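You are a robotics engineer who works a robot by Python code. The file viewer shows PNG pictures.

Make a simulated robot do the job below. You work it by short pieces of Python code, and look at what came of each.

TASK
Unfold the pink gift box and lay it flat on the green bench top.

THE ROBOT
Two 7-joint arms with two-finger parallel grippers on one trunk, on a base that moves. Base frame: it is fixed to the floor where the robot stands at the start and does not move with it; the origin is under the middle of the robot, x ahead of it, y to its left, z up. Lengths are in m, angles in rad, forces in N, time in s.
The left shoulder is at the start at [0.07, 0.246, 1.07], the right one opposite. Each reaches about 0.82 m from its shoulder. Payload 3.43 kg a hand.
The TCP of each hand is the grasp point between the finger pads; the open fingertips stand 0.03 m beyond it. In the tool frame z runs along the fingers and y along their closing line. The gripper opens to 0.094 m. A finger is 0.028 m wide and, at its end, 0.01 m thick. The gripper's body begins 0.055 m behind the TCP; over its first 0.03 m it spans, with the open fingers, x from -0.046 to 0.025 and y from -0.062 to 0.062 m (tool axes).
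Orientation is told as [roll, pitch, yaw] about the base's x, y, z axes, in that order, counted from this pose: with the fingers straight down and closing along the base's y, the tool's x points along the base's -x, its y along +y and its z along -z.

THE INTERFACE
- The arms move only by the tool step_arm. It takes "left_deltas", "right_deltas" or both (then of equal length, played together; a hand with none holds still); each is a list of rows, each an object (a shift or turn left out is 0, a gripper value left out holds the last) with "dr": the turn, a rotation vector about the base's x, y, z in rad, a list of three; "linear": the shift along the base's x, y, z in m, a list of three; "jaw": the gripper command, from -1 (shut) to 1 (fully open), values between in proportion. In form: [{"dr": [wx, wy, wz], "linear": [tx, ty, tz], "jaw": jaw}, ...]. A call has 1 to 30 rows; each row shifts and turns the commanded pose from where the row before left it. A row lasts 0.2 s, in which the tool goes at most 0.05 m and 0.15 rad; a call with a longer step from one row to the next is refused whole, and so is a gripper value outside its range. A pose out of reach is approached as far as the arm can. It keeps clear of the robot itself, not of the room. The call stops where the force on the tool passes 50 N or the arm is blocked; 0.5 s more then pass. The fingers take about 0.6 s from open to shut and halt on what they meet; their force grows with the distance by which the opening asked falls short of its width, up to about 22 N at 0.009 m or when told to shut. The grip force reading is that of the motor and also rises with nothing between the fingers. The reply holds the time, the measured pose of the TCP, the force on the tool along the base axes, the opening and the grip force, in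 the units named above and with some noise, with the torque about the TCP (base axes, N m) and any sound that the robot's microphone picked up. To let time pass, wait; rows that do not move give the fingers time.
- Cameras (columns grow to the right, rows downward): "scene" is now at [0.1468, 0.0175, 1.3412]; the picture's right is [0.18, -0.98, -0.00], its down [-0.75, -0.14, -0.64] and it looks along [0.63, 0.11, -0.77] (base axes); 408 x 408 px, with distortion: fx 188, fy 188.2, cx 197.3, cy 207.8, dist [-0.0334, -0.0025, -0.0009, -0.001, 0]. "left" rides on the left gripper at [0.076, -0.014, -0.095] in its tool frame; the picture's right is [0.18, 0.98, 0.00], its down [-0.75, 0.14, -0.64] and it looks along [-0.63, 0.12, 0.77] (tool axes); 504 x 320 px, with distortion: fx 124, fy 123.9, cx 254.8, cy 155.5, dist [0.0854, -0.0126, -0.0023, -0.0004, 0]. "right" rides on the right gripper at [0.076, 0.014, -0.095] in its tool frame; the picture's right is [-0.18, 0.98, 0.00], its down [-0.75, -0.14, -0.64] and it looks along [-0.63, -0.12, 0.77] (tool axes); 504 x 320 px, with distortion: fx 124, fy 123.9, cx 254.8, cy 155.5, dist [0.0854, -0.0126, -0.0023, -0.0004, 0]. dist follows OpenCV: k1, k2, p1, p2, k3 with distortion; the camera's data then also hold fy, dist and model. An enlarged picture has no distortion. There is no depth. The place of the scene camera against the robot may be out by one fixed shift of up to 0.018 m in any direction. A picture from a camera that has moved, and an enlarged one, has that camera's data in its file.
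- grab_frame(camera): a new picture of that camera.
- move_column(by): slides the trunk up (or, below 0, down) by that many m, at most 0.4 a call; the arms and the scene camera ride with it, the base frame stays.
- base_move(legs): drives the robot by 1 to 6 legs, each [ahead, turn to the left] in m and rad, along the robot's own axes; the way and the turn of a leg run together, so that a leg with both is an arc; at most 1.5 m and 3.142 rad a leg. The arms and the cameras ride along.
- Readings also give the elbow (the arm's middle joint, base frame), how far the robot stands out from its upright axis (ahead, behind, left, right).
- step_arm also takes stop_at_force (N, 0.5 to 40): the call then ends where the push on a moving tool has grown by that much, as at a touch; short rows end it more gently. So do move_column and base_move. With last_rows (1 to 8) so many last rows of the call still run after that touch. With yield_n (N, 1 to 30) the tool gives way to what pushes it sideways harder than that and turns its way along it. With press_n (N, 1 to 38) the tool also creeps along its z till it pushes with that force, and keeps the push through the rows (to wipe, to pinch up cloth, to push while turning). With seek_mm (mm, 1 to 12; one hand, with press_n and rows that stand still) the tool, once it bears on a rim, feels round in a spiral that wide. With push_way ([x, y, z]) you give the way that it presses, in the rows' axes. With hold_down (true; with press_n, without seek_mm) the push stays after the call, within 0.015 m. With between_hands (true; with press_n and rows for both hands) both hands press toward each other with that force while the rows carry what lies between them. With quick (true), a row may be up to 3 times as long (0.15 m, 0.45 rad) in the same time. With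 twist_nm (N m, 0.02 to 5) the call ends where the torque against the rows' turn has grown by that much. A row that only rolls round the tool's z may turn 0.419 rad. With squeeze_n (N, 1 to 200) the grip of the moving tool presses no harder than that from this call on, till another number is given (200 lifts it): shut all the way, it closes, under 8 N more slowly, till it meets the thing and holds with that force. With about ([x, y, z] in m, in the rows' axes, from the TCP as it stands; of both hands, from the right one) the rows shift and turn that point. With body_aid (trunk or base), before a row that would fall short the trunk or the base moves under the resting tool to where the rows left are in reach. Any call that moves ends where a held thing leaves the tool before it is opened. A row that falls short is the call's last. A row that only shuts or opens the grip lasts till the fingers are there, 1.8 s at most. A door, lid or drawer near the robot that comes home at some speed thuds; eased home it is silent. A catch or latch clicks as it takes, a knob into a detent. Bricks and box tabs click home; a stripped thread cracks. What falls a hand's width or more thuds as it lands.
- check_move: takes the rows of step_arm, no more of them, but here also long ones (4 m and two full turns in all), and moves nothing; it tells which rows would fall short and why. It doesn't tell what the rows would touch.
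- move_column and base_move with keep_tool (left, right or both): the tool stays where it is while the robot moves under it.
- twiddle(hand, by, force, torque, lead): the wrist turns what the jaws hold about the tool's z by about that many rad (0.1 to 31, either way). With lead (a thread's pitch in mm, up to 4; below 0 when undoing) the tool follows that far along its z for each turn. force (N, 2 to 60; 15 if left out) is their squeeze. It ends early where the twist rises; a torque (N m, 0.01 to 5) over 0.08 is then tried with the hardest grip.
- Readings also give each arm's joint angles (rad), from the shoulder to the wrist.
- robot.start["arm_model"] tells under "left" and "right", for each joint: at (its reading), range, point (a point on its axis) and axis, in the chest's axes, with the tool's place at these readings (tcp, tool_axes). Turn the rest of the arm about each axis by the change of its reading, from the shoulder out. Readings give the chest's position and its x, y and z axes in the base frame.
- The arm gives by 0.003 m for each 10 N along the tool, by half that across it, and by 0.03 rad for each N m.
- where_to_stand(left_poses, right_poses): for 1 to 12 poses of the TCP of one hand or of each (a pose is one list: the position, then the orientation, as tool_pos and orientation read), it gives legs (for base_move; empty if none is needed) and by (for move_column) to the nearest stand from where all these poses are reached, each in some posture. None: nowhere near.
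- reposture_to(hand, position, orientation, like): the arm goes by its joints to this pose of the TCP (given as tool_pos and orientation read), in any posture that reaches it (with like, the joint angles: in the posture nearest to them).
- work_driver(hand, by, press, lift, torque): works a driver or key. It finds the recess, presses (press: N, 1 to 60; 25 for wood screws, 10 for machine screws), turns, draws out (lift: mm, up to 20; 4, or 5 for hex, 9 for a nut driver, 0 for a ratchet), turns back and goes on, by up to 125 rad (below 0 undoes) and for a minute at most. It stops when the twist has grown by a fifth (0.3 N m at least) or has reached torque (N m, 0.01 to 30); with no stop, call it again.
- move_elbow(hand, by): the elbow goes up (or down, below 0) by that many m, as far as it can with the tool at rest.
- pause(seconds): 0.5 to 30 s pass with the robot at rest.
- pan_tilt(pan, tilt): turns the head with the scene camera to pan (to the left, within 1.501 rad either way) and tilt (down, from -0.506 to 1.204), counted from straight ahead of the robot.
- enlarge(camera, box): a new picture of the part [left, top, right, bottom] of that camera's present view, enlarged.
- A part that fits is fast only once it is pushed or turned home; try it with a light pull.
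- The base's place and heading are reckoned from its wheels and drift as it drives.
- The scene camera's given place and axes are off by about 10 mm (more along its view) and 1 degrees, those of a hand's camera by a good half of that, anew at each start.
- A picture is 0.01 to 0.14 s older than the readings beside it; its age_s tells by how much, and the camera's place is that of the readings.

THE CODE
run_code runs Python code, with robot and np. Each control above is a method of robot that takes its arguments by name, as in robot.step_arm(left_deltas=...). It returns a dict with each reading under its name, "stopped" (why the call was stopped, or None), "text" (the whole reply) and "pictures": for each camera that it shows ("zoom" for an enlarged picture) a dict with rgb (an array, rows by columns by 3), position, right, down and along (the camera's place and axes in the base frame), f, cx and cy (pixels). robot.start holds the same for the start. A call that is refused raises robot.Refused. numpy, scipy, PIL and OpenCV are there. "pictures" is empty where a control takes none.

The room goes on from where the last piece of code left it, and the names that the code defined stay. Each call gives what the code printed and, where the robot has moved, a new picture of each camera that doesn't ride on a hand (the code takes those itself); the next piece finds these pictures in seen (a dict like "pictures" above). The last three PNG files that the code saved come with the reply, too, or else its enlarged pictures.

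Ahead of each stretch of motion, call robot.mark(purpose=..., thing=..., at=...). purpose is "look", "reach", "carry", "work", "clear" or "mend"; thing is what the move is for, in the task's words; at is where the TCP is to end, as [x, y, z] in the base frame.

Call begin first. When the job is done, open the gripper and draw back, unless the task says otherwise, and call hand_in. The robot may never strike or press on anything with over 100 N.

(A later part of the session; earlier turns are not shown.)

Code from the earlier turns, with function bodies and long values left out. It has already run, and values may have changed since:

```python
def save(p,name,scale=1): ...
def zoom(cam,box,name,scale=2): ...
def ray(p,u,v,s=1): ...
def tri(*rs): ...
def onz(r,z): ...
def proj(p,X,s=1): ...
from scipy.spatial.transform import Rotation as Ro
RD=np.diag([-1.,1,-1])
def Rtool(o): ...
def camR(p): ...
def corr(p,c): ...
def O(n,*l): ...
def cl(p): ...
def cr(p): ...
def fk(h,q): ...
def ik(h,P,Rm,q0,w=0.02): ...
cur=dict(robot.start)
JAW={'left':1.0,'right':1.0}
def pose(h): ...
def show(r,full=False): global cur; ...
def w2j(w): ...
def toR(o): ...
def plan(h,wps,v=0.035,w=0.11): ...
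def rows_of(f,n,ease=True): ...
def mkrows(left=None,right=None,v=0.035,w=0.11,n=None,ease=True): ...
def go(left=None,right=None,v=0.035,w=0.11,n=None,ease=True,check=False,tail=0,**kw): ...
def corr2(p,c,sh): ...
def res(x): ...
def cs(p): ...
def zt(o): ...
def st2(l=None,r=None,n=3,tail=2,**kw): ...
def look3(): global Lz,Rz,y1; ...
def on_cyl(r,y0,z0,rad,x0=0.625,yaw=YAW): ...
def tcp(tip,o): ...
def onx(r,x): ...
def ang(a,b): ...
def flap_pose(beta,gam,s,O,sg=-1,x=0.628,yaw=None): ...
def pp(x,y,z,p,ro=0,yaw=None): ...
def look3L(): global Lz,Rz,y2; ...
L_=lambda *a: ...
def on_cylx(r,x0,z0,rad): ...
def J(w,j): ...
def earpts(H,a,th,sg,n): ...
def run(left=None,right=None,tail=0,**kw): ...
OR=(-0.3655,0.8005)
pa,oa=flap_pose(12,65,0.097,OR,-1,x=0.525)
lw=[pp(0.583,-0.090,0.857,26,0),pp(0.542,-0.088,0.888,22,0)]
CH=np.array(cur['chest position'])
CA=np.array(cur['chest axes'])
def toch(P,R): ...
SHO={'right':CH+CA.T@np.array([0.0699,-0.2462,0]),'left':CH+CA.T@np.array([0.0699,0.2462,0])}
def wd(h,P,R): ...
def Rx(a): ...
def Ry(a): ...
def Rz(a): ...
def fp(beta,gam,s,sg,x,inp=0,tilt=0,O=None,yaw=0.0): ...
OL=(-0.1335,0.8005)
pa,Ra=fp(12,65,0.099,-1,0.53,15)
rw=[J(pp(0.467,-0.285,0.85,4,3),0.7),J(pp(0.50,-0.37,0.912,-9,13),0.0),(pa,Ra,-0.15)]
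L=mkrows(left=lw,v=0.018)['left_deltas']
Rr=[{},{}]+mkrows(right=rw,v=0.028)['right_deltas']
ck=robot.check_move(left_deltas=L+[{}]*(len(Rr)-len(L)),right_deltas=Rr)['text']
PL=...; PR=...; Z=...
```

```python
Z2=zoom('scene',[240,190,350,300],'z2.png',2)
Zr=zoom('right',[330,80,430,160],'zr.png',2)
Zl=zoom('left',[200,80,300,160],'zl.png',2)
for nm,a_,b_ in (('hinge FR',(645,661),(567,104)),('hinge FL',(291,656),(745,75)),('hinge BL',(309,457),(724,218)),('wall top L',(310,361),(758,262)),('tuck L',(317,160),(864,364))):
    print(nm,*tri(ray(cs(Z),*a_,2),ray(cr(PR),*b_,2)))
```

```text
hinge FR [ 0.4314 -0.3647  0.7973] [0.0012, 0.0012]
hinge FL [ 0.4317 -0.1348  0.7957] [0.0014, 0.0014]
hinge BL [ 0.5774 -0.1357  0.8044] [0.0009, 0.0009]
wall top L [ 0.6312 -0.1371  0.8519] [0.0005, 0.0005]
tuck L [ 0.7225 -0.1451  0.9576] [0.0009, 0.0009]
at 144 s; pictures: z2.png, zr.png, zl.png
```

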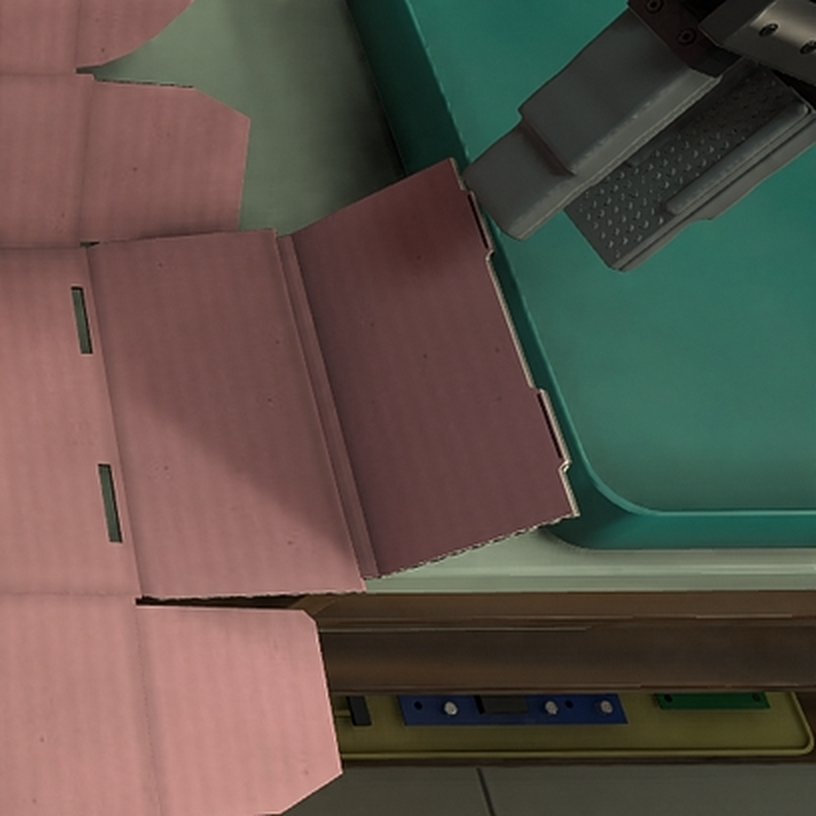

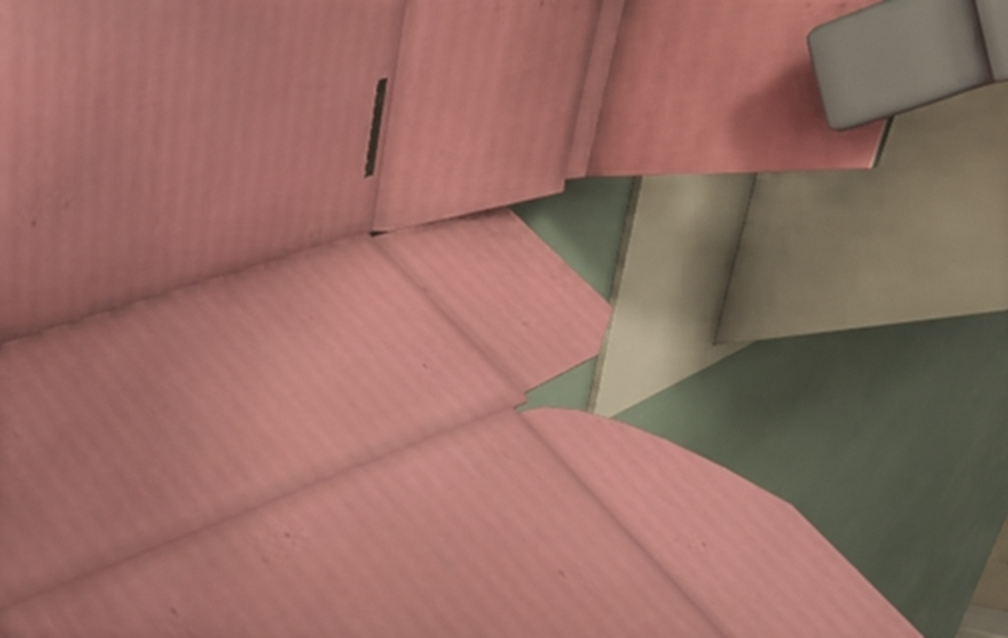

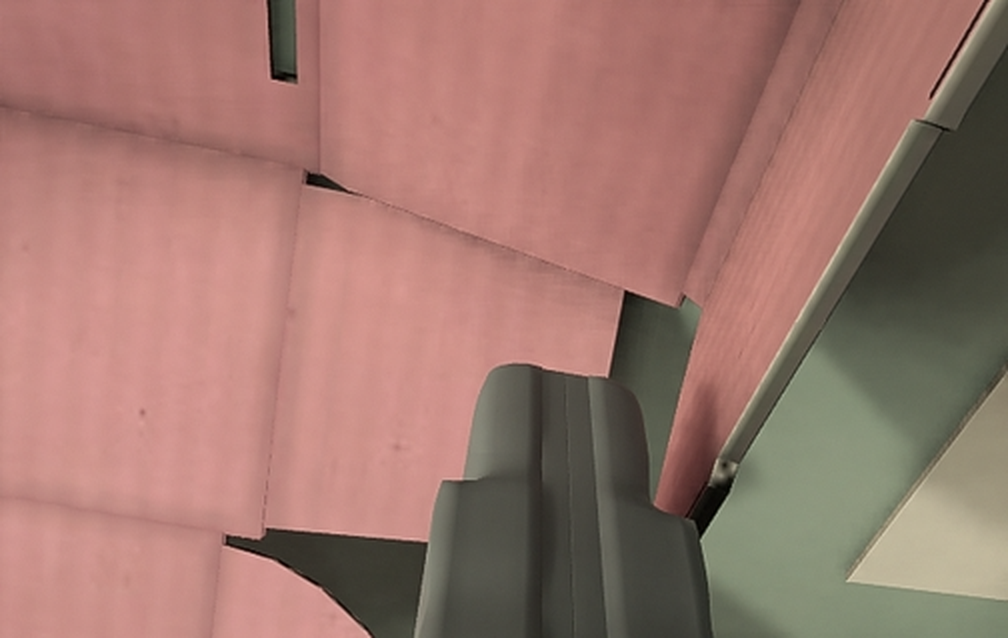

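```python
B,e=tri(ray(cr(Zr),372,235,2),ray(cl(Zl),305,178,2)); print('BL',B,e)
A,e=tri(ray(cr(Zr),526,400,2),ray(cl(Zl),265,535,2)); print('top',A,e)
S1,e=tri(ray(cr(Zr),564,192,2),ray(cl(Zl),678,307,2)); print('left spine back',S1,e)
a=(A-B)/np.linalg.norm(A-B); n=np.cross(a,[0,1,0]); print('lean',np.degrees(np.arctan2(a[0],a[2])))
# ear free edge: line in both views -> 3D line by intersecting planes
def pl(c,p,q,s=2):
    o,d1=ray(c,*p,s); _,d2=ray(c,*q,s); m=np.cross(d1,d2); return o,m/np.linalg.norm(m)
o2,m2=pl(cl(Zl),(625,290),(610,376))
for uv in ((613,309),(512,208)):
    o,d=ray(cr(Zr),*uv,2); t=((o2-o)@m2)/(d@m2); X=o+t*d; D_=X-B; print(X.round(4),'s',round(D_@a,4),'r',round(np.hypot(D_@n,D_[1]),4),'theta',np.degrees(np.arctan2(D_@n,D_[1])).round(1))
print('left inner top back',tri(ray(cr(Zr),873,167,2),ray(cl(PL),551,288,2)))
print('right inner top front',tri(ray(cs(Z2),575,517,2),ray(cr(PR),474,83,2)))
print('right inner top back',tri(ray(cs(Z2),451,158,2),ray(cr(PR),516,310,2)))
print('right spine front',tri(ray(cs(Z2),364,592,2),ray(cr(PR),497,110,2)))
print('tuck tip L',tri(ray(cs(Z),323,75,2),ray(cr(PR),922,428,2)))
```

```text
BL [ 0.5799 -0.1357  0.8014] [0.001, 0.001]
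top [ 0.6293 -0.1359  0.8554] [0.001, 0.001]
left spine back [ 0.581  -0.0583  0.8157] [0.0011, 0.0011]
lean 42.4527377342327
[ 0.6172 -0.0673  0.8403] s 0.0537 r 0.0684 theta -1.1
[ 0.5838 -0.068   0.8052] s 0.0052 r 0.0677 theta -0.3
left inner top back (array([ 0.5708, -0.0556,  0.8799]), [0.0072, 0.0072])
right inner top front (array([ 0.4375, -0.4792,  0.8821]), [0.0, 0.0])
right inner top back (array([ 0.5695, -0.4795,  0.8828]), [0.0012, 0.0012])
right spine front (array([ 0.4318, -0.4403,  0.8127]), [0.0003, 0.0003])
tuck tip L (array([ 0.7624, -0.1509,  0.9995]), [0.0028, 0.0028])
at 144 s; pictures: none, as the robot has not moved
```

```python
H0,e=tri(ray(cr(Zr),375,231,2),ray(cl(Zl),320,173,2)); print(H0,e,S1)
u=(S1-H0)/np.linalg.norm(S1-H0); print('len',np.linalg.norm(S1-H0),u)
for nm,r_ in (('R',ray(cr(Zr),512,208,2)),('L',ray(cl(Zl),625,290,2))):
    X,e=tri(r_,(H0,u)); print(nm,X,e,'r',(X-H0)@u,'dir',r_[1].round(3))
print(tri(ray(cr(Zr),512,208,2),ray(cl(Zl),625,290,2)))
Zr2=zoom('right',[352,96,402,128],'zr.png',2)
Zl2=zoom('left',[220,92,280,130],'zl.png',2)
```

```text
[ 0.5791 -0.1329  0.8003] [0.0008, 0.0008] [ 0.581  -0.0583  0.8157]
len 0.07619665346982109 [0.0249 0.979  0.2021]
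R [ 0.5809 -0.0802  0.8113] [0.0005, 0.0005] r 0.05386378289730992 dir [ 0.178  0.875 -0.45 ]
L [ 0.5813 -0.0691  0.814 ] [0.0008, 0.0008] r 0.0652868567511339 dir [ 0.688  0.158 -0.709]
(array([ 0.5853, -0.0686,  0.8075]), [0.0025, 0.0025])
at 144 s; pictures: zr.png, zl.png
```

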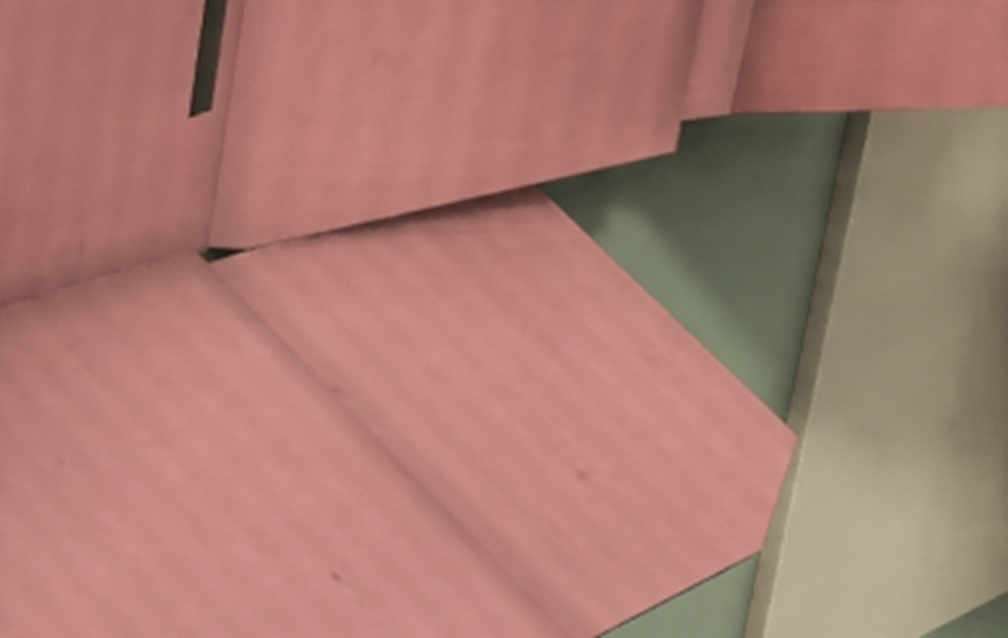

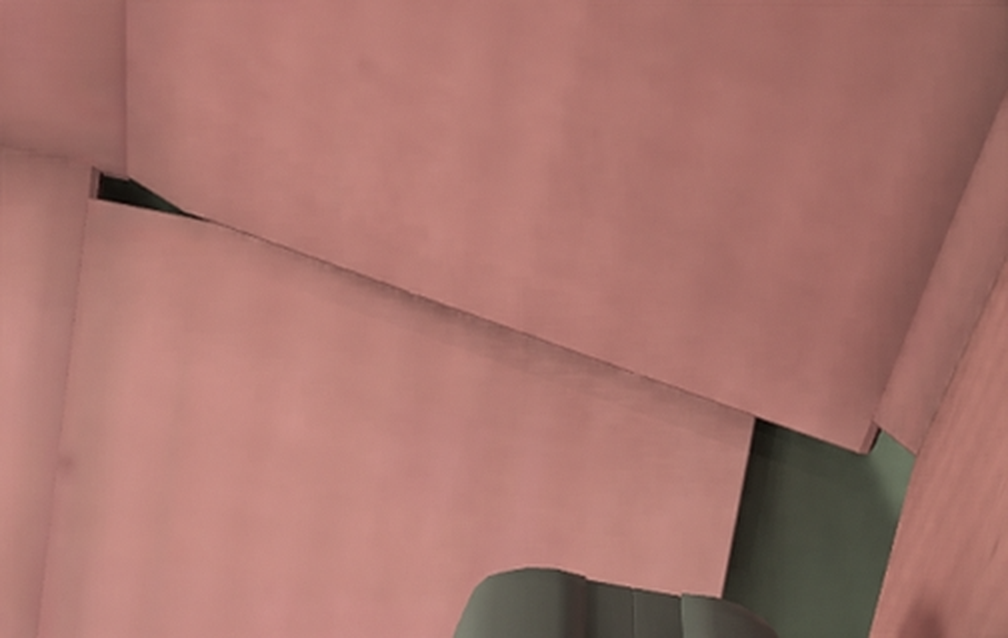

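```python
pb,Rb=fp(9.5,63,0.030,-1,0.522,15)
pm,Rm=fp(9.5,63,0.062,-1,0.527,15)
lw=[pp(0.556,-0.13,0.89,22,0),pp(0.578,-0.165,0.886,22,0)]
Rr=mkrows(right=[(pm,Rm,-0.3),(pb,Rb,-0.55)],v=0.014)['right_deltas']+[{'jaw':-1.0}]
L=mkrows(left=lw,n=len(Rr)-1)['left_deltas']
run(L,Rr,check=True)
robot.mark(purpose="reach",thing="right side flap of the pink gift box",at=[float(x) for x in pb])
r=run(L,Rr,tail=1)
PR=robot.grab_frame(camera='right')['pictures']['right']; save(PR,'r.png',2)
Z=zoom('scene',[130,110,350,330],'z.png',2)
```

```text
every row is in reach
t 145.9 stopped None
  left [0.5657, -0.1652, 0.9123] [-0.001, -0.383, 0.013] F [0.5, -0.7, 0.1] T [0.04, 0.0, 0.0] w 0.0 15.9
  right [0.53, -0.4709, 0.87] [0.492, 0.233, 0.125] F [0.7, 0.0, 0.2] T [0.01, 0.11, -0.01] w 0.0068 22.5
  | left joints allow a turn about the tool's z of: [5.236, -1.745]
  | right joints allow a turn about the tool's z of: [3.491, -4.014]
at 146 s; pictures: scene, r.png, z.png
```

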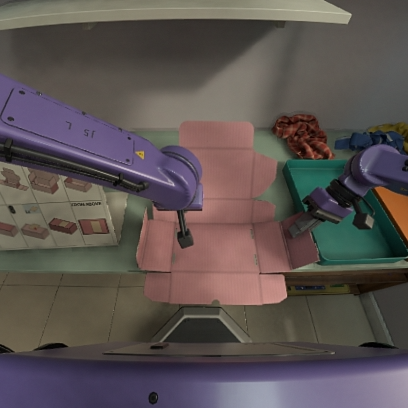

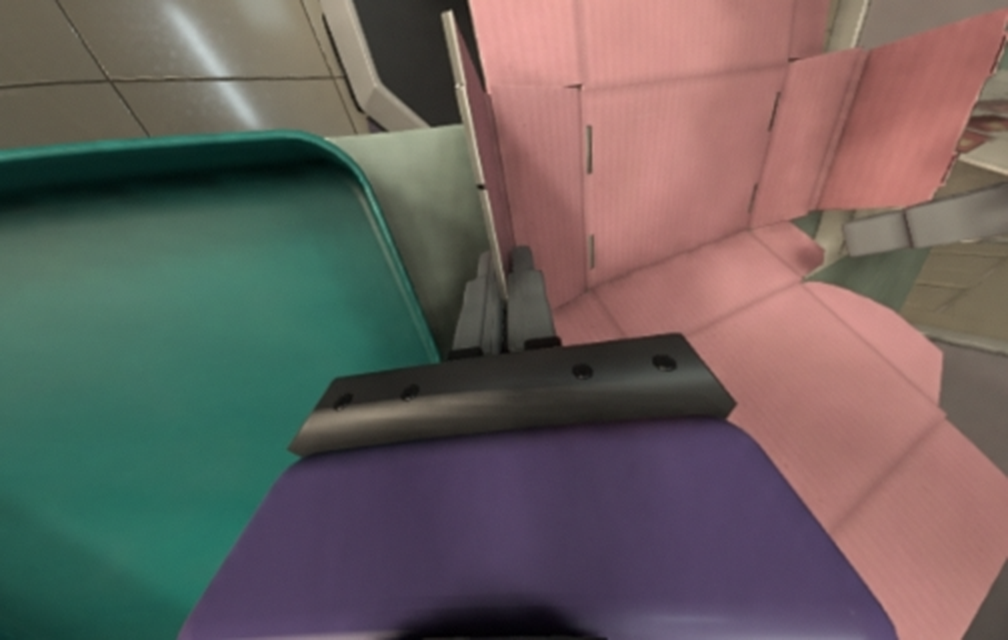

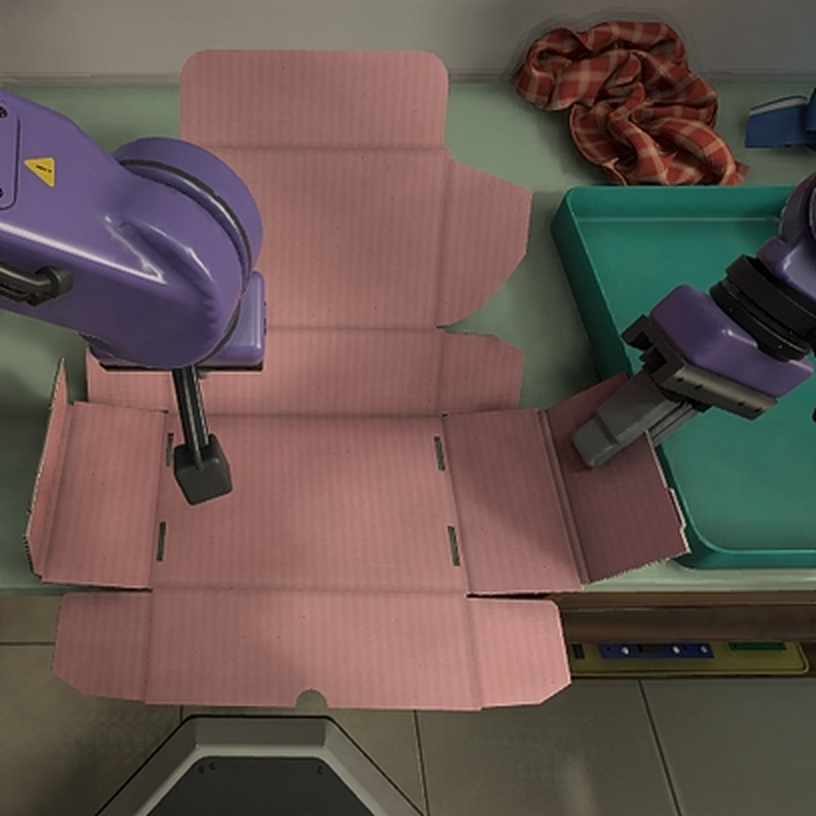

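```python
E=np.array([0.437,0,0.7995])
P0r,R0r=pose('right')
def tl(t): T=Ry(-t); return (E+T@(P0r-E),T@R0r,None)
Rr=mkrows(right=[tl(5),tl(10),tl(15)],n=8)['right_deltas']
lw=[pp(0.603,-0.165,0.870,20,0),pp(0.624,-0.165,0.855,15,0),pp(0.634,-0.165,0.839,10,0)]
L=[{},{},{}]+mkrows(left=lw,n=11)['left_deltas']
run(L,Rr,check=True)
robot.mark(purpose="work",thing="back wall and lid of the pink gift box",at=[float(x) for x in lw[-1][0]])
r=run(L,Rr,tail=1)
PR=robot.grab_frame(camera='right')['pictures']['right']; save(PR,'r.png',2)
PL=robot.grab_frame(camera='left')['pictures']['left']; save(PL,'l.png',2)
Z=zoom('scene',[130,110,350,330],'z.png',2)
```

```text
every row is in reach
t 149.3 stopped None
  left [0.6293, -0.1658, 0.8713] [0.003, -0.17, 0.008] F [0.0, 0.9, 0.8] T [0.03, 0.05, -0.03] w 0.0 16.0
  right [0.5092, -0.4706, 0.8929] [0.463, -0.013, 0.113] F [0.5, 0.0, 0.4] T [0.07, 0.34, -0.1] w 0.0072 22.1
  | left joints allow a turn about the tool's z of: [4.887, -2.269]
  | right joints allow a turn about the tool's z of: [1.92, -4.189]
at 149 s; pictures: scene, r.png, l.png, z.png
```

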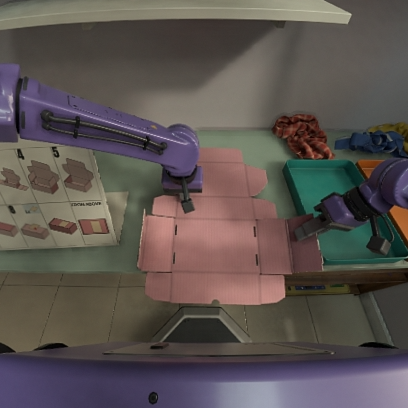

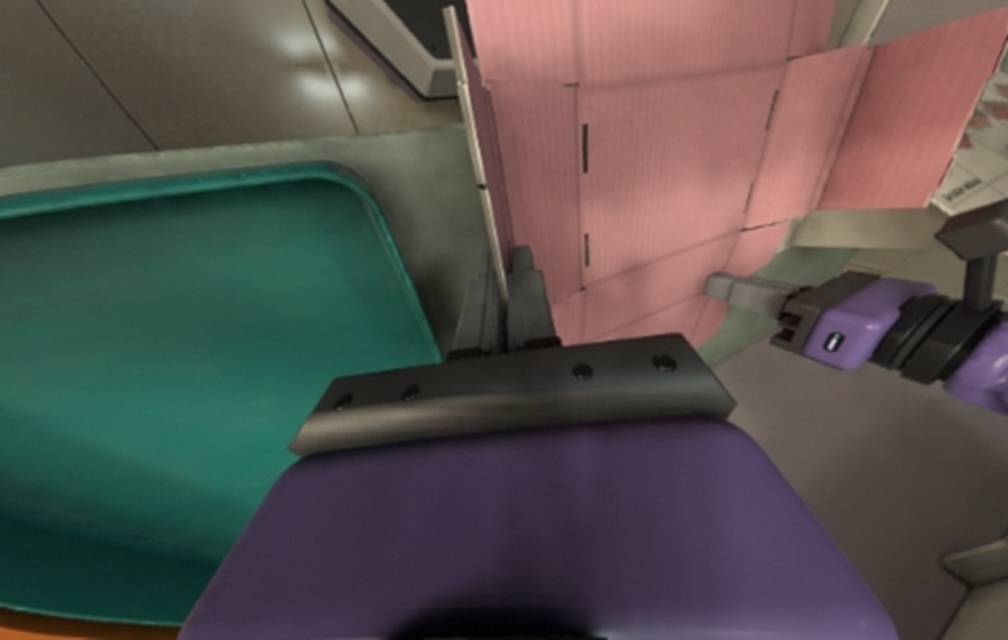

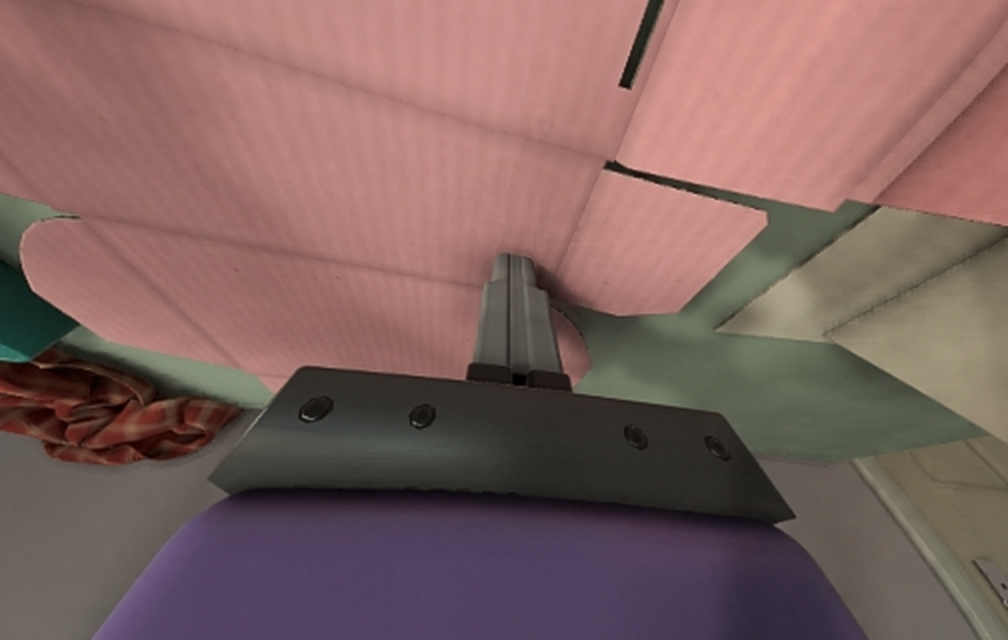

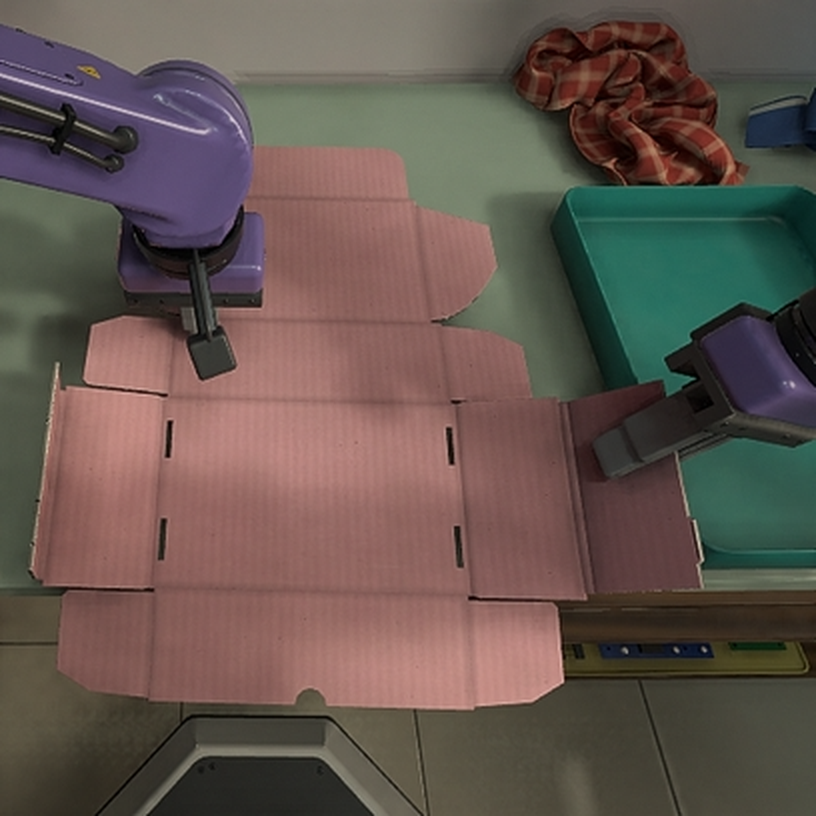

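```python
def T_(nm,*rs): X,e=tri(*rs); print(nm,X,e); return X
s_=lambda u,v: ray(cs(Z),u,v,2); l_=lambda u,v: ray(cl(PL),u,v,2); r_=lambda u,v: ray(cr(PR),u,v,2)
BL=T_('back crease L',s_(168,396),l_(607,163),r_(742,230))
BR=T_('back crease R',s_(453,402),r_(583,289))
FL=T_('front crease L',s_(156,588),r_(787,58))
FR=T_('front crease R',s_(470,598),r_(579,85))
WT=T_('wall top R',s_(433,321),l_(79,217))
TK=T_('tuck crease R',s_(415,203),l_(236,365))
EL=T_('ear L corner',s_(83,381),l_(767,213))
E2=T_('ear L chamfer',s_(90,325),l_(683,311))
LF=T_('lid flap R tip',s_(489,226),l_(86,325))
print('floor tilt',np.degrees(np.arctan2(BL[2]-FL[2],BL[0]-FL[0])),np.degrees(np.arctan2(BR[2]-FR[2],BR[0]-FR[0])))
print('wall',np.degrees(np.arctan2(WT[2]-BR[2],WT[0]-BR[0])),'lid',np.degrees(np.arctan2(TK[2]-WT[2],TK[0]-WT[0])))
```

```text
back crease L [ 0.5766 -0.138   0.8314] [0.0009, 0.0012, 0.0007]
back crease R [ 0.5745 -0.3679  0.8301] [0.0001, 0.0001]
front crease L [ 0.4326 -0.138   0.7971] [0.0015, 0.0015]
front crease R [ 0.4299 -0.3661  0.7968] [0.0, 0.0]
wall top R [ 0.6498 -0.3608  0.8376] [0.0002, 0.0002]
tuck crease R [ 0.7766 -0.3608  0.8489] [0.0032, 0.0032]
ear L corner [ 0.5801 -0.073   0.8463] [0.0005, 0.0005]
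ear L chamfer [ 0.6285 -0.0735  0.8561] [0.0001, 0.0001]
lid flap R tip [ 0.7453 -0.4256  0.8466] [0.0062, 0.0062]
floor tilt 13.397876797344718 12.968569310980348
wall 5.687991253262564 lid 5.092558985362045
at 149 s; pictures: none, as the robot has not moved
```

```python
Pn,Rn=pose('right'); T5=Ry(-5.5)
Rr=mkrows(right=[(E+T5@(Pn-E),T5@Rn,None)],n=4)['right_deltas']
robot.mark(purpose="work",thing="back wall and lid of the pink gift box",at=[float(x) for x in E+T5@(Pn-E)])
run(None,Rr,check=True)
r=run(None,Rr,tail=1)
PR=robot.grab_frame(camera='right')['pictures']['right']; save(PR,'r.png',2)
PL=robot.grab_frame(camera='left')['pictures']['left']; save(PL,'l.png',2)
Z=zoom('scene',[130,110,350,330],'z.png',2)
```

```text
every row is in reach
t 150.6 stopped None
  left [0.6295, -0.1658, 0.8713] [0.002, -0.171, 0.009] F [-0.6, -0.1, 1.1] T [-0.03, 0.0, 0.03] w 0.0 15.8
  right [0.4999, -0.4707, 0.8983] [0.448, -0.115, 0.117] F [0.1, 0.9, -0.6] T [0.05, 0.28, -0.04] w 0.0068 22.6
  | right joints allow a turn about the tool's z of: [1.92, -4.189]
at 151 s; pictures: scene, r.png, l.png, z.png
```

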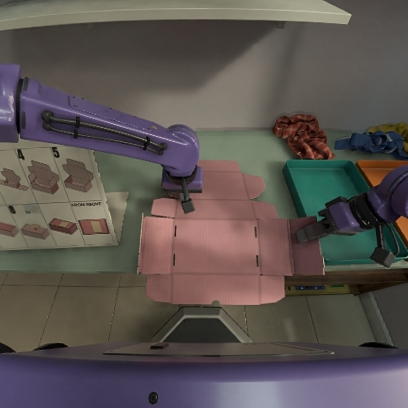

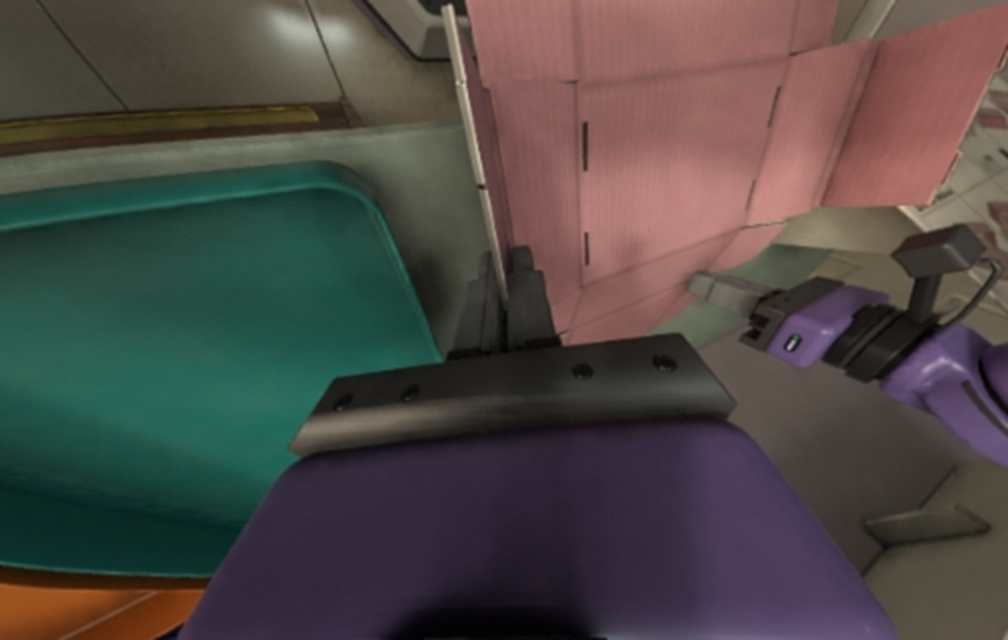

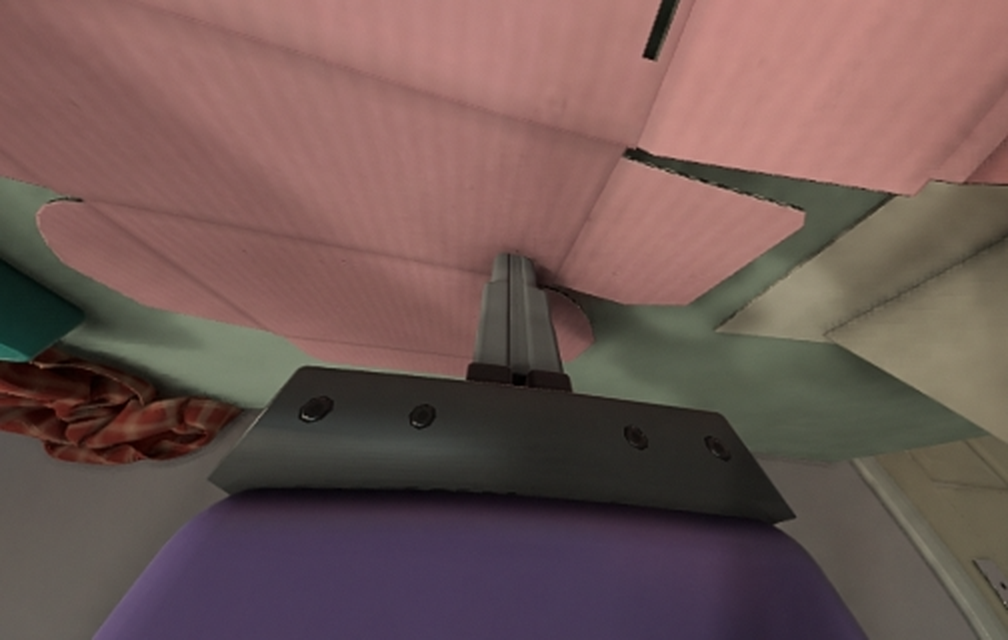

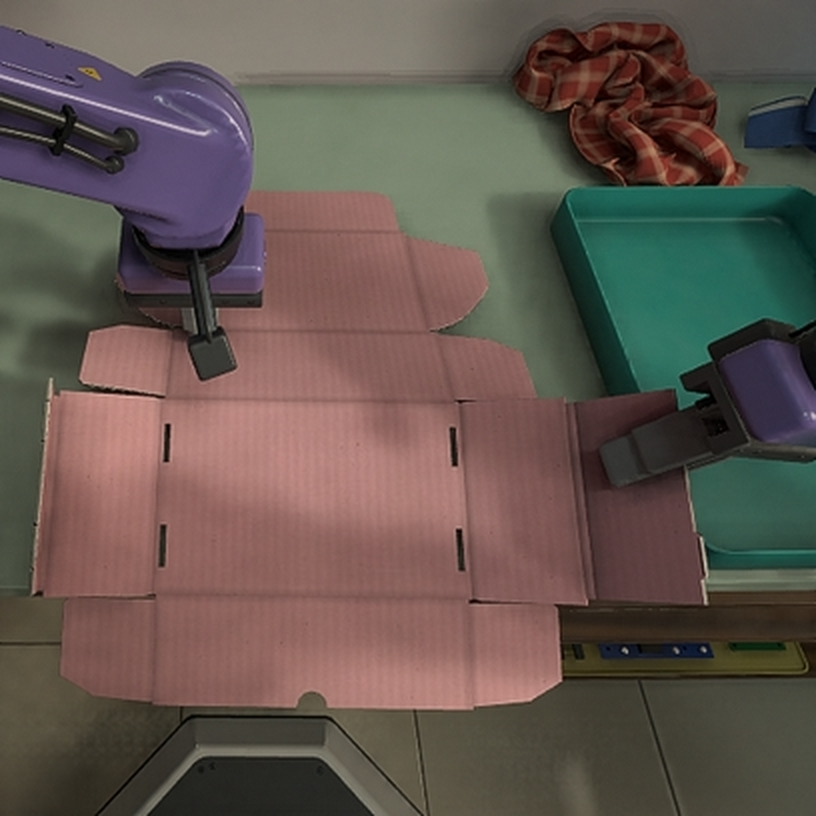

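```python
BL=T_('back crease L',s_(165,397),l_(626,152),r_(742,227))
BR=T_('back crease R',s_(457,402),r_(583,288))
FL=T_('front crease L',s_(156,598),r_(789,54))
FR=T_('front crease R',s_(471,602),r_(577,81))
WT=T_('wall top R',s_(430,331),l_(82,200))
TK=T_('tuck crease R',s_(402,232),l_(268,333))
EL=T_('ear L corner',s_(80,383),l_(805,212))
E2=T_('ear L chamfer',s_(88,334),l_(690,303))
print('floor tilt',np.degrees(np.arctan2(BL[2]-FL[2],BL[0]-FL[0])),np.degrees(np.arctan2(BR[2]-FR[2],BR[0]-FR[0])))
print('wall',np.degrees(np.arctan2(WT[2]-BR[2],WT[0]-BR[0])),'lid',np.degrees(np.arctan2(TK[2]-WT[2],TK[0]-WT[0])))
```

```text
back crease L [ 0.5691 -0.1376  0.8434] [0.0007, 0.0009, 0.0006]
back crease R [ 0.5682 -0.3671  0.8438] [0.0011, 0.0011]
front crease L [ 0.4281 -0.1381  0.7964] [0.0007, 0.0007]
front crease R [ 0.4281 -0.3668  0.796 ] [0.0005, 0.0005]
wall top R [ 0.6436 -0.3586  0.8328] [0.0004, 0.0004]
tuck crease R [ 0.7681 -0.3523  0.8212] [0.002, 0.002]
ear L corner [ 0.5734 -0.0735  0.8568] [0.0003, 0.0003]
ear L chamfer [ 0.6232 -0.0722  0.8535] [0.0012, 0.0012]
floor tilt 18.434948822922017 18.838864525054174
wall -8.300245223040568 lid -5.323034090707165
at 151 s; pictures: none, as the robot has not moved
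```

```python
hop=[pp(0.625,-0.158,0.868,10,0),pp(0.613,-0.122,0.879,8,0),pp(0.610,-0.090,0.868,7,0)]
prs=[pp(0.610,-0.087,0.845,6,0),pp(0.611,-0.0925,0.819,5,0)]
go(left=hop+prs,check=True)
robot.mark(purpose="work",thing="back left ear of the pink gift box",at=[float(x) for x in prs[-1][0]])
r=go(left=hop+prs,v=0.011,tail=1)
PR=robot.grab_frame(camera='right')['pictures']['right']; save(PR,'r.png',2)
PL=robot.grab_frame(camera='left')['pictures']['left']; save(PL,'l.png',2)
Z=zoom('scene',[130,110,350,330],'z.png',2)
```

```text
every row is in reach
t 153.8 stopped None
  left [0.6077, -0.0933, 0.8477] [-0.005, -0.089, 0.01] F [-0.7, -0.1, 0.9] T [-0.01, 0.03, 0.01] w 0.0 15.9
  right [0.4999, -0.4708, 0.8982] [0.447, -0.114, 0.123] F [-1.0, 0.0, 0.4] T [-0.03, 0.29, 0.06] w 0.0068 22.1
  | left joints allow a turn about the tool's z of: [4.712, -2.618]
at 154 s; pictures: scene, r.png, l.png, z.png
```

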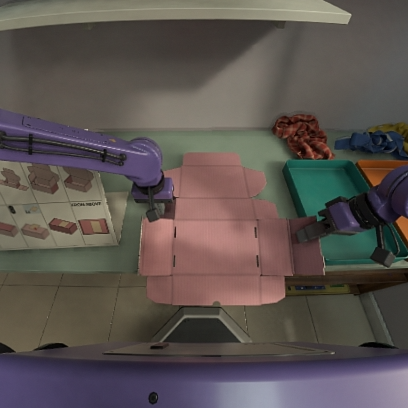

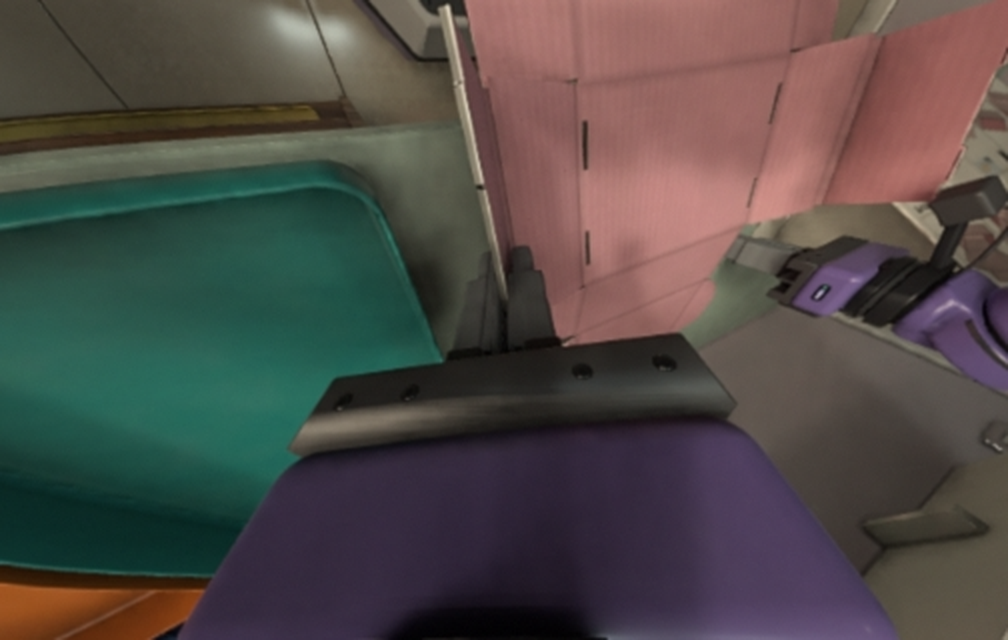

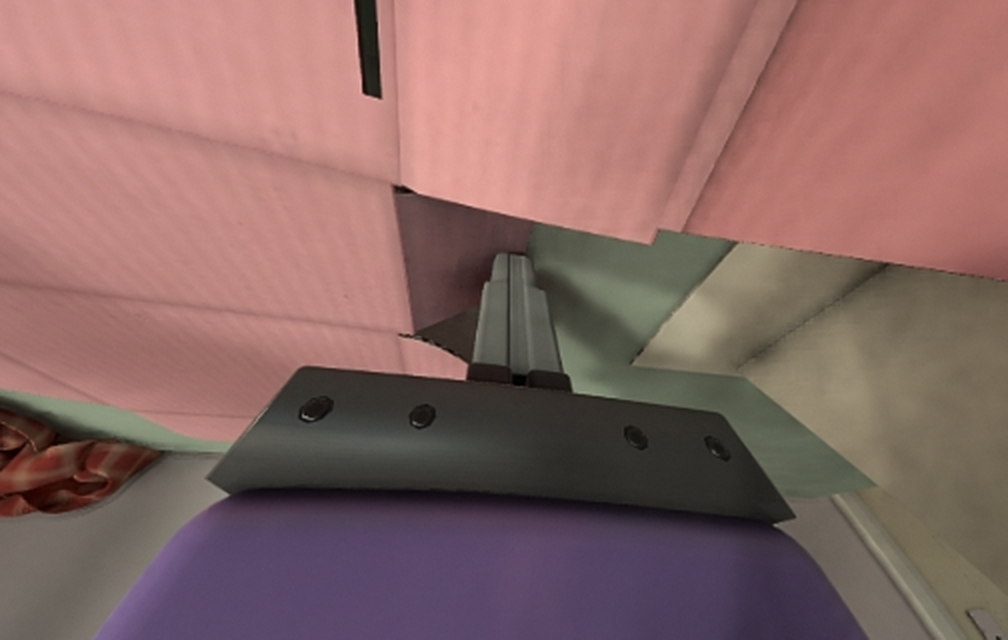

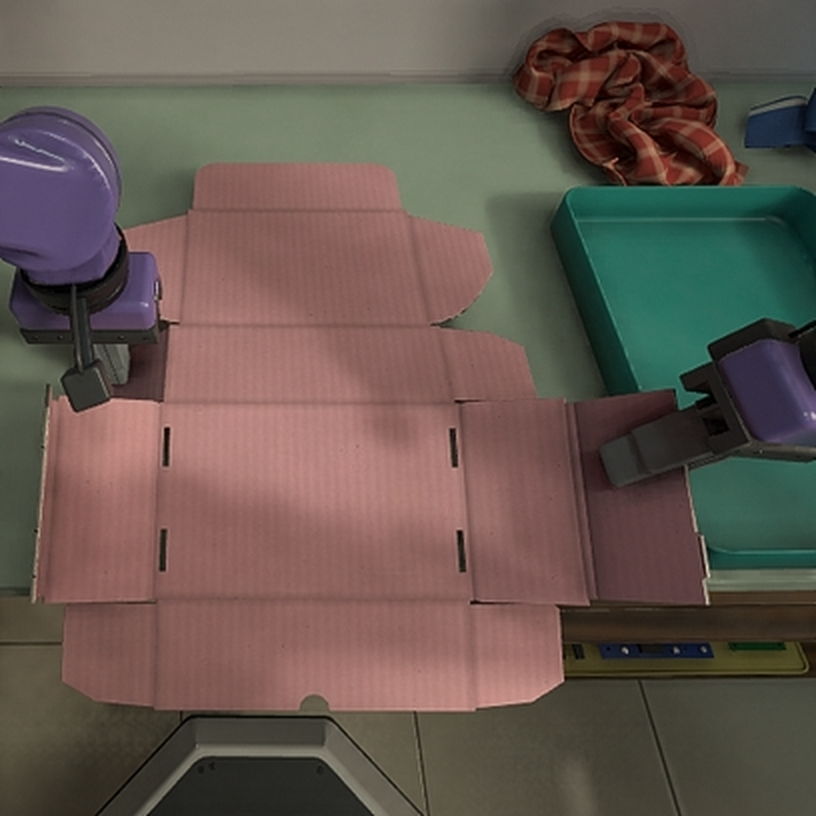

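```python
Pn,Rn=pose('right')
def tl2(t): T=Ry(t); return (E+T@(Pn-E),T@Rn,None)
Rr=[{}]+mkrows(right=[tl2(6.3),tl2(12.6),tl2(19.3)],n=8)['right_deltas']
pl_,Rl_=fp(10,63,0.099,1,0.487,0)
lw=[pp(0.604,-0.092,0.875,3,0),J(pp(0.555,-0.065,0.918,0,-9),-0.6),(pl_,Rl_,-0.15)]
L=mkrows(left=lw,n=13)['left_deltas']
ck=robot.check_move(left_deltas=L,right_deltas=Rr+[{}]*(len(L)-len(Rr)))['text']; print(ck)
if ck.startswith('every'):
    robot.mark(purpose="reach",thing="left side flap of the pink gift box",at=[float(x) for x in pl_])
    r=run(L,Rr)
    PR=robot.grab_frame(camera='right')['pictures']['right']; save(PR,'r.png',2)
    PL=robot.grab_frame(camera='left')['pictures']['left']; save(PL,'l.png',2)
    Z=zoom('scene',[110,110,330,330],'z.png',2)
```

```text
every row is in reach
t 157.0 stopped None
  left [0.4873, 0.0044, 0.9344] [-0.469, -0.005, -0.001] F [-0.4, -0.1, -0.9] T [0.02, 0.01, 0.0] w 0.0403 0.0
  right [0.5281, -0.4711, 0.8724] [0.489, 0.208, 0.126] F [-0.6, 0.7, 0.4] T [0.05, 0.11, 0.05] w 0.0068 21.9
  | left joints allow a turn about the tool's z of: [4.363, -1.571]
  | right joints allow a turn about the tool's z of: [3.491, -4.014]
at 157 s; pictures: scene, r.png, l.png, z.png
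```

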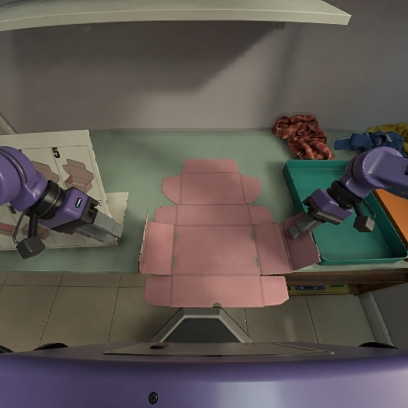

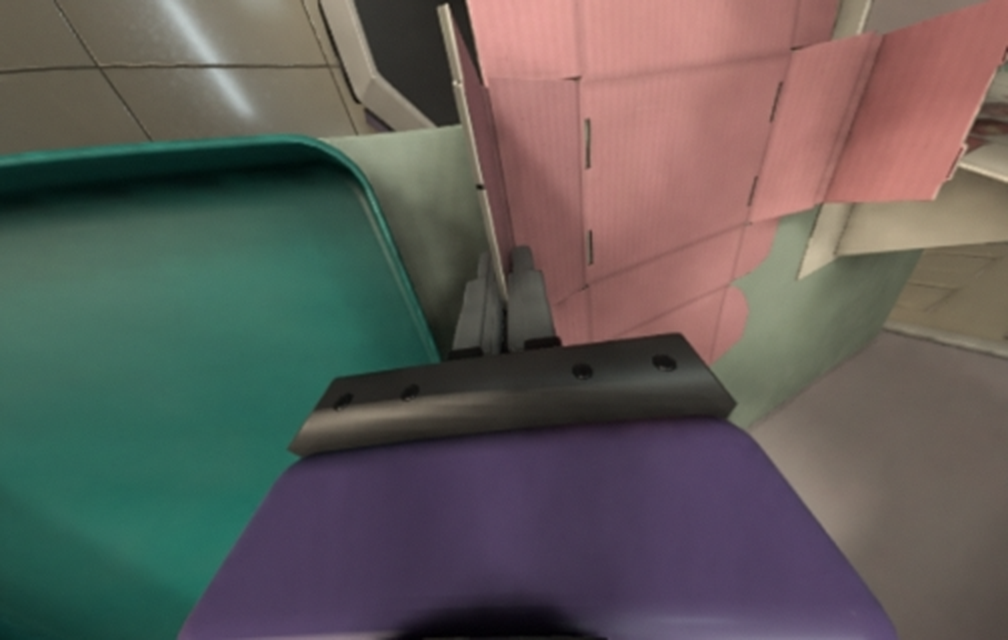

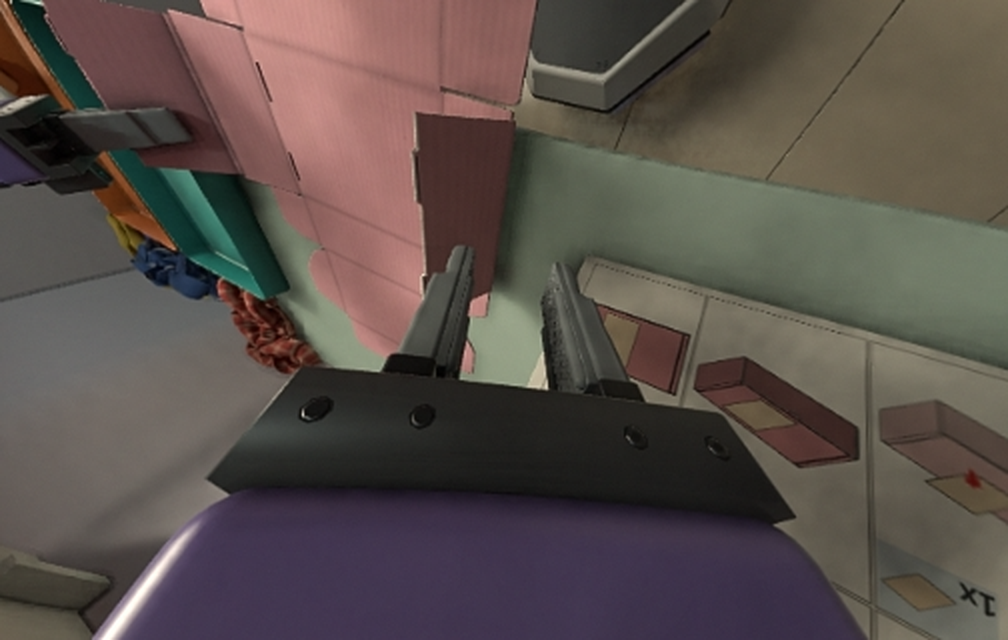

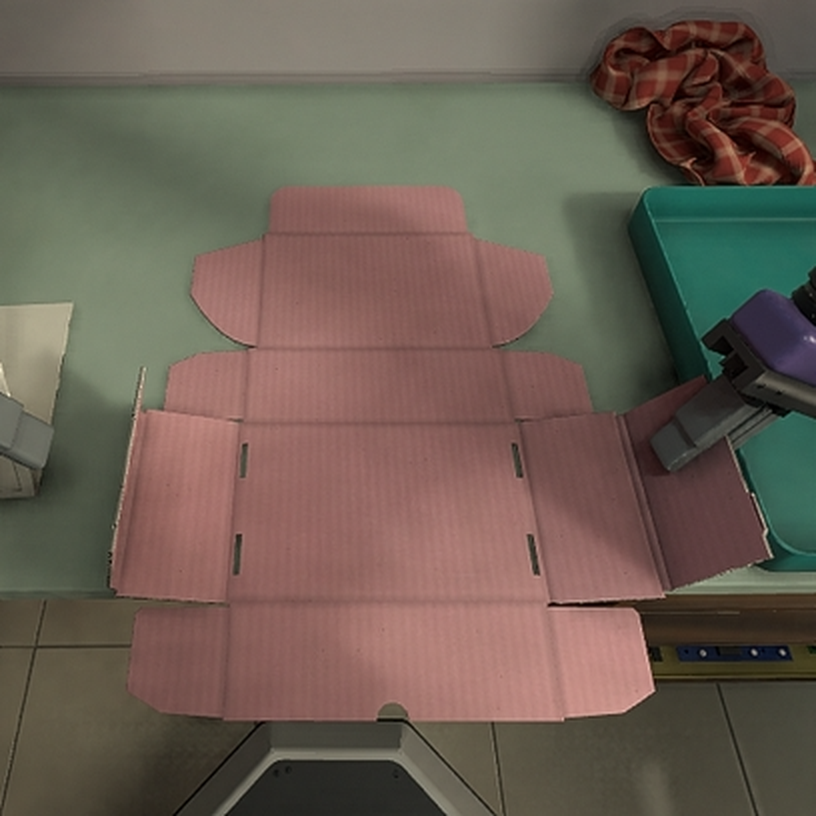

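```python
TF=T_('L inner top front',s_(108,556),l_(416,114))
TB=T_('L inner top back',s_(142,368),r_(935,199))
SF=T_('L spine front',s_(113,596),l_(515,118),r_(873,33))
SB=T_('L spine back',s_(144,411),r_(823,205))
HF=T_('L hinge front',s_(226,602),r_(791,48),l_(443,88))
HB=T_('L hinge back',s_(240,420),r_(751,222))
RF=T_('R hinge front',s_(549,603),r_(579,78),l_(243,28))
RB=T_('R hinge back',s_(522,421),r_(587,287),l_(301,194))
RS=T_('R spine front',s_(664,597),l_(172,11))
RT=T_('R inner top front',s_(771,557),r_(443,7))
for nm,uv in (('tuck R',(470,233)),('tuck L',(266,234)),('wall top R',(497,347)),('wall top L',(253,347)),('front L',(223,720)),('front R',(565,720))): print(nm,onz(s_(*uv),0.8015))
```

```text
L inner top front [ 0.4293 -0.0769  0.8998] [0.0022, 0.0022]
L inner top back [ 0.5615 -0.0753  0.8978] [0.0001, 0.0001]
L spine front [ 0.4248 -0.062   0.8215] [0.0024, 0.0033, 0.0017]
L spine back [ 0.5658 -0.0608  0.8289] [0.001, 0.001]
L hinge front [ 0.4237 -0.1373  0.8008] [0.0023, 0.0028, 0.0014]
L hinge back [ 0.569  -0.1346  0.8051] [0.0012, 0.0012]
R hinge front [ 0.4269 -0.3673  0.7998] [0.0009, 0.002, 0.0012]
R hinge back [ 0.5732 -0.3677  0.8035] [0.0009, 0.0005, 0.0007]
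R spine front [ 0.4304 -0.4435  0.814 ] [0.0011, 0.0011]
R inner top front [ 0.4352 -0.481   0.8854] [0.0009, 0.0009]
tuck R [ 0.7881 -0.3492  0.8015]
tuck L [ 0.7844 -0.1435  0.8015]
wall top R [ 0.6488 -0.3582  0.8015]
wall top L [ 0.6462 -0.1398  0.8015]
front L [ 0.3503 -0.1404  0.8015]
front R [ 0.3532 -0.3639  0.8015]
at 157 s; pictures: none, as the robot has not moved
```

```python
OL=(-0.1355,0.8005); OR=(-0.3675,0.8005)
lw=[J(pp(0.487,-0.045,0.922,0,-13),-0.15),pp(0.487,-0.071,0.912,0,0),pp(0.487,-0.071,0.885,0,0),J(pp(0.487,-0.063,0.857,0,0),-0.55)]
L=mkrows(left=lw,v=0.018)['left_deltas']+[{'jaw':-1.0}]
ck=robot.check_move(left_deltas=L)['text']; print(len(L),ck)
if ck.startswith('every'):
    robot.mark(purpose="reach",thing="left side flap of the pink gift box",at=[float(x) for x in lw[-1][0]])
    r=run(L,None,tail=1)
    PR=robot.grab_frame(camera='right')['pictures']['right']; save(PR,'r.png',2)
    PL=robot.grab_frame(camera='left')['pictures']['left']; save(PL,'l.png',2)
    Z=zoom('scene',[110,110,330,330],'z.png',2)
```

```text
9 every row is in reach
t 159.6 stopped None
  left [0.4862, -0.0623, 0.8871] [0.002, 0.006, 0.013] F [-0.9, 2.5, 0.7] T [0.23, 0.01, 0.04] w 0.007 22.1
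  right [0.5283, -0.4716, 0.8726] [0.486, 0.21, 0.124] F [-0.6, -2.9, 0.0] T [-0.06, 0.13, 0.01] w 0.0068 21.9
  | left joints allow a turn about the tool's z of: [5.061, -2.269]
at 160 s; pictures: scene, r.png, l.png, z.png
```

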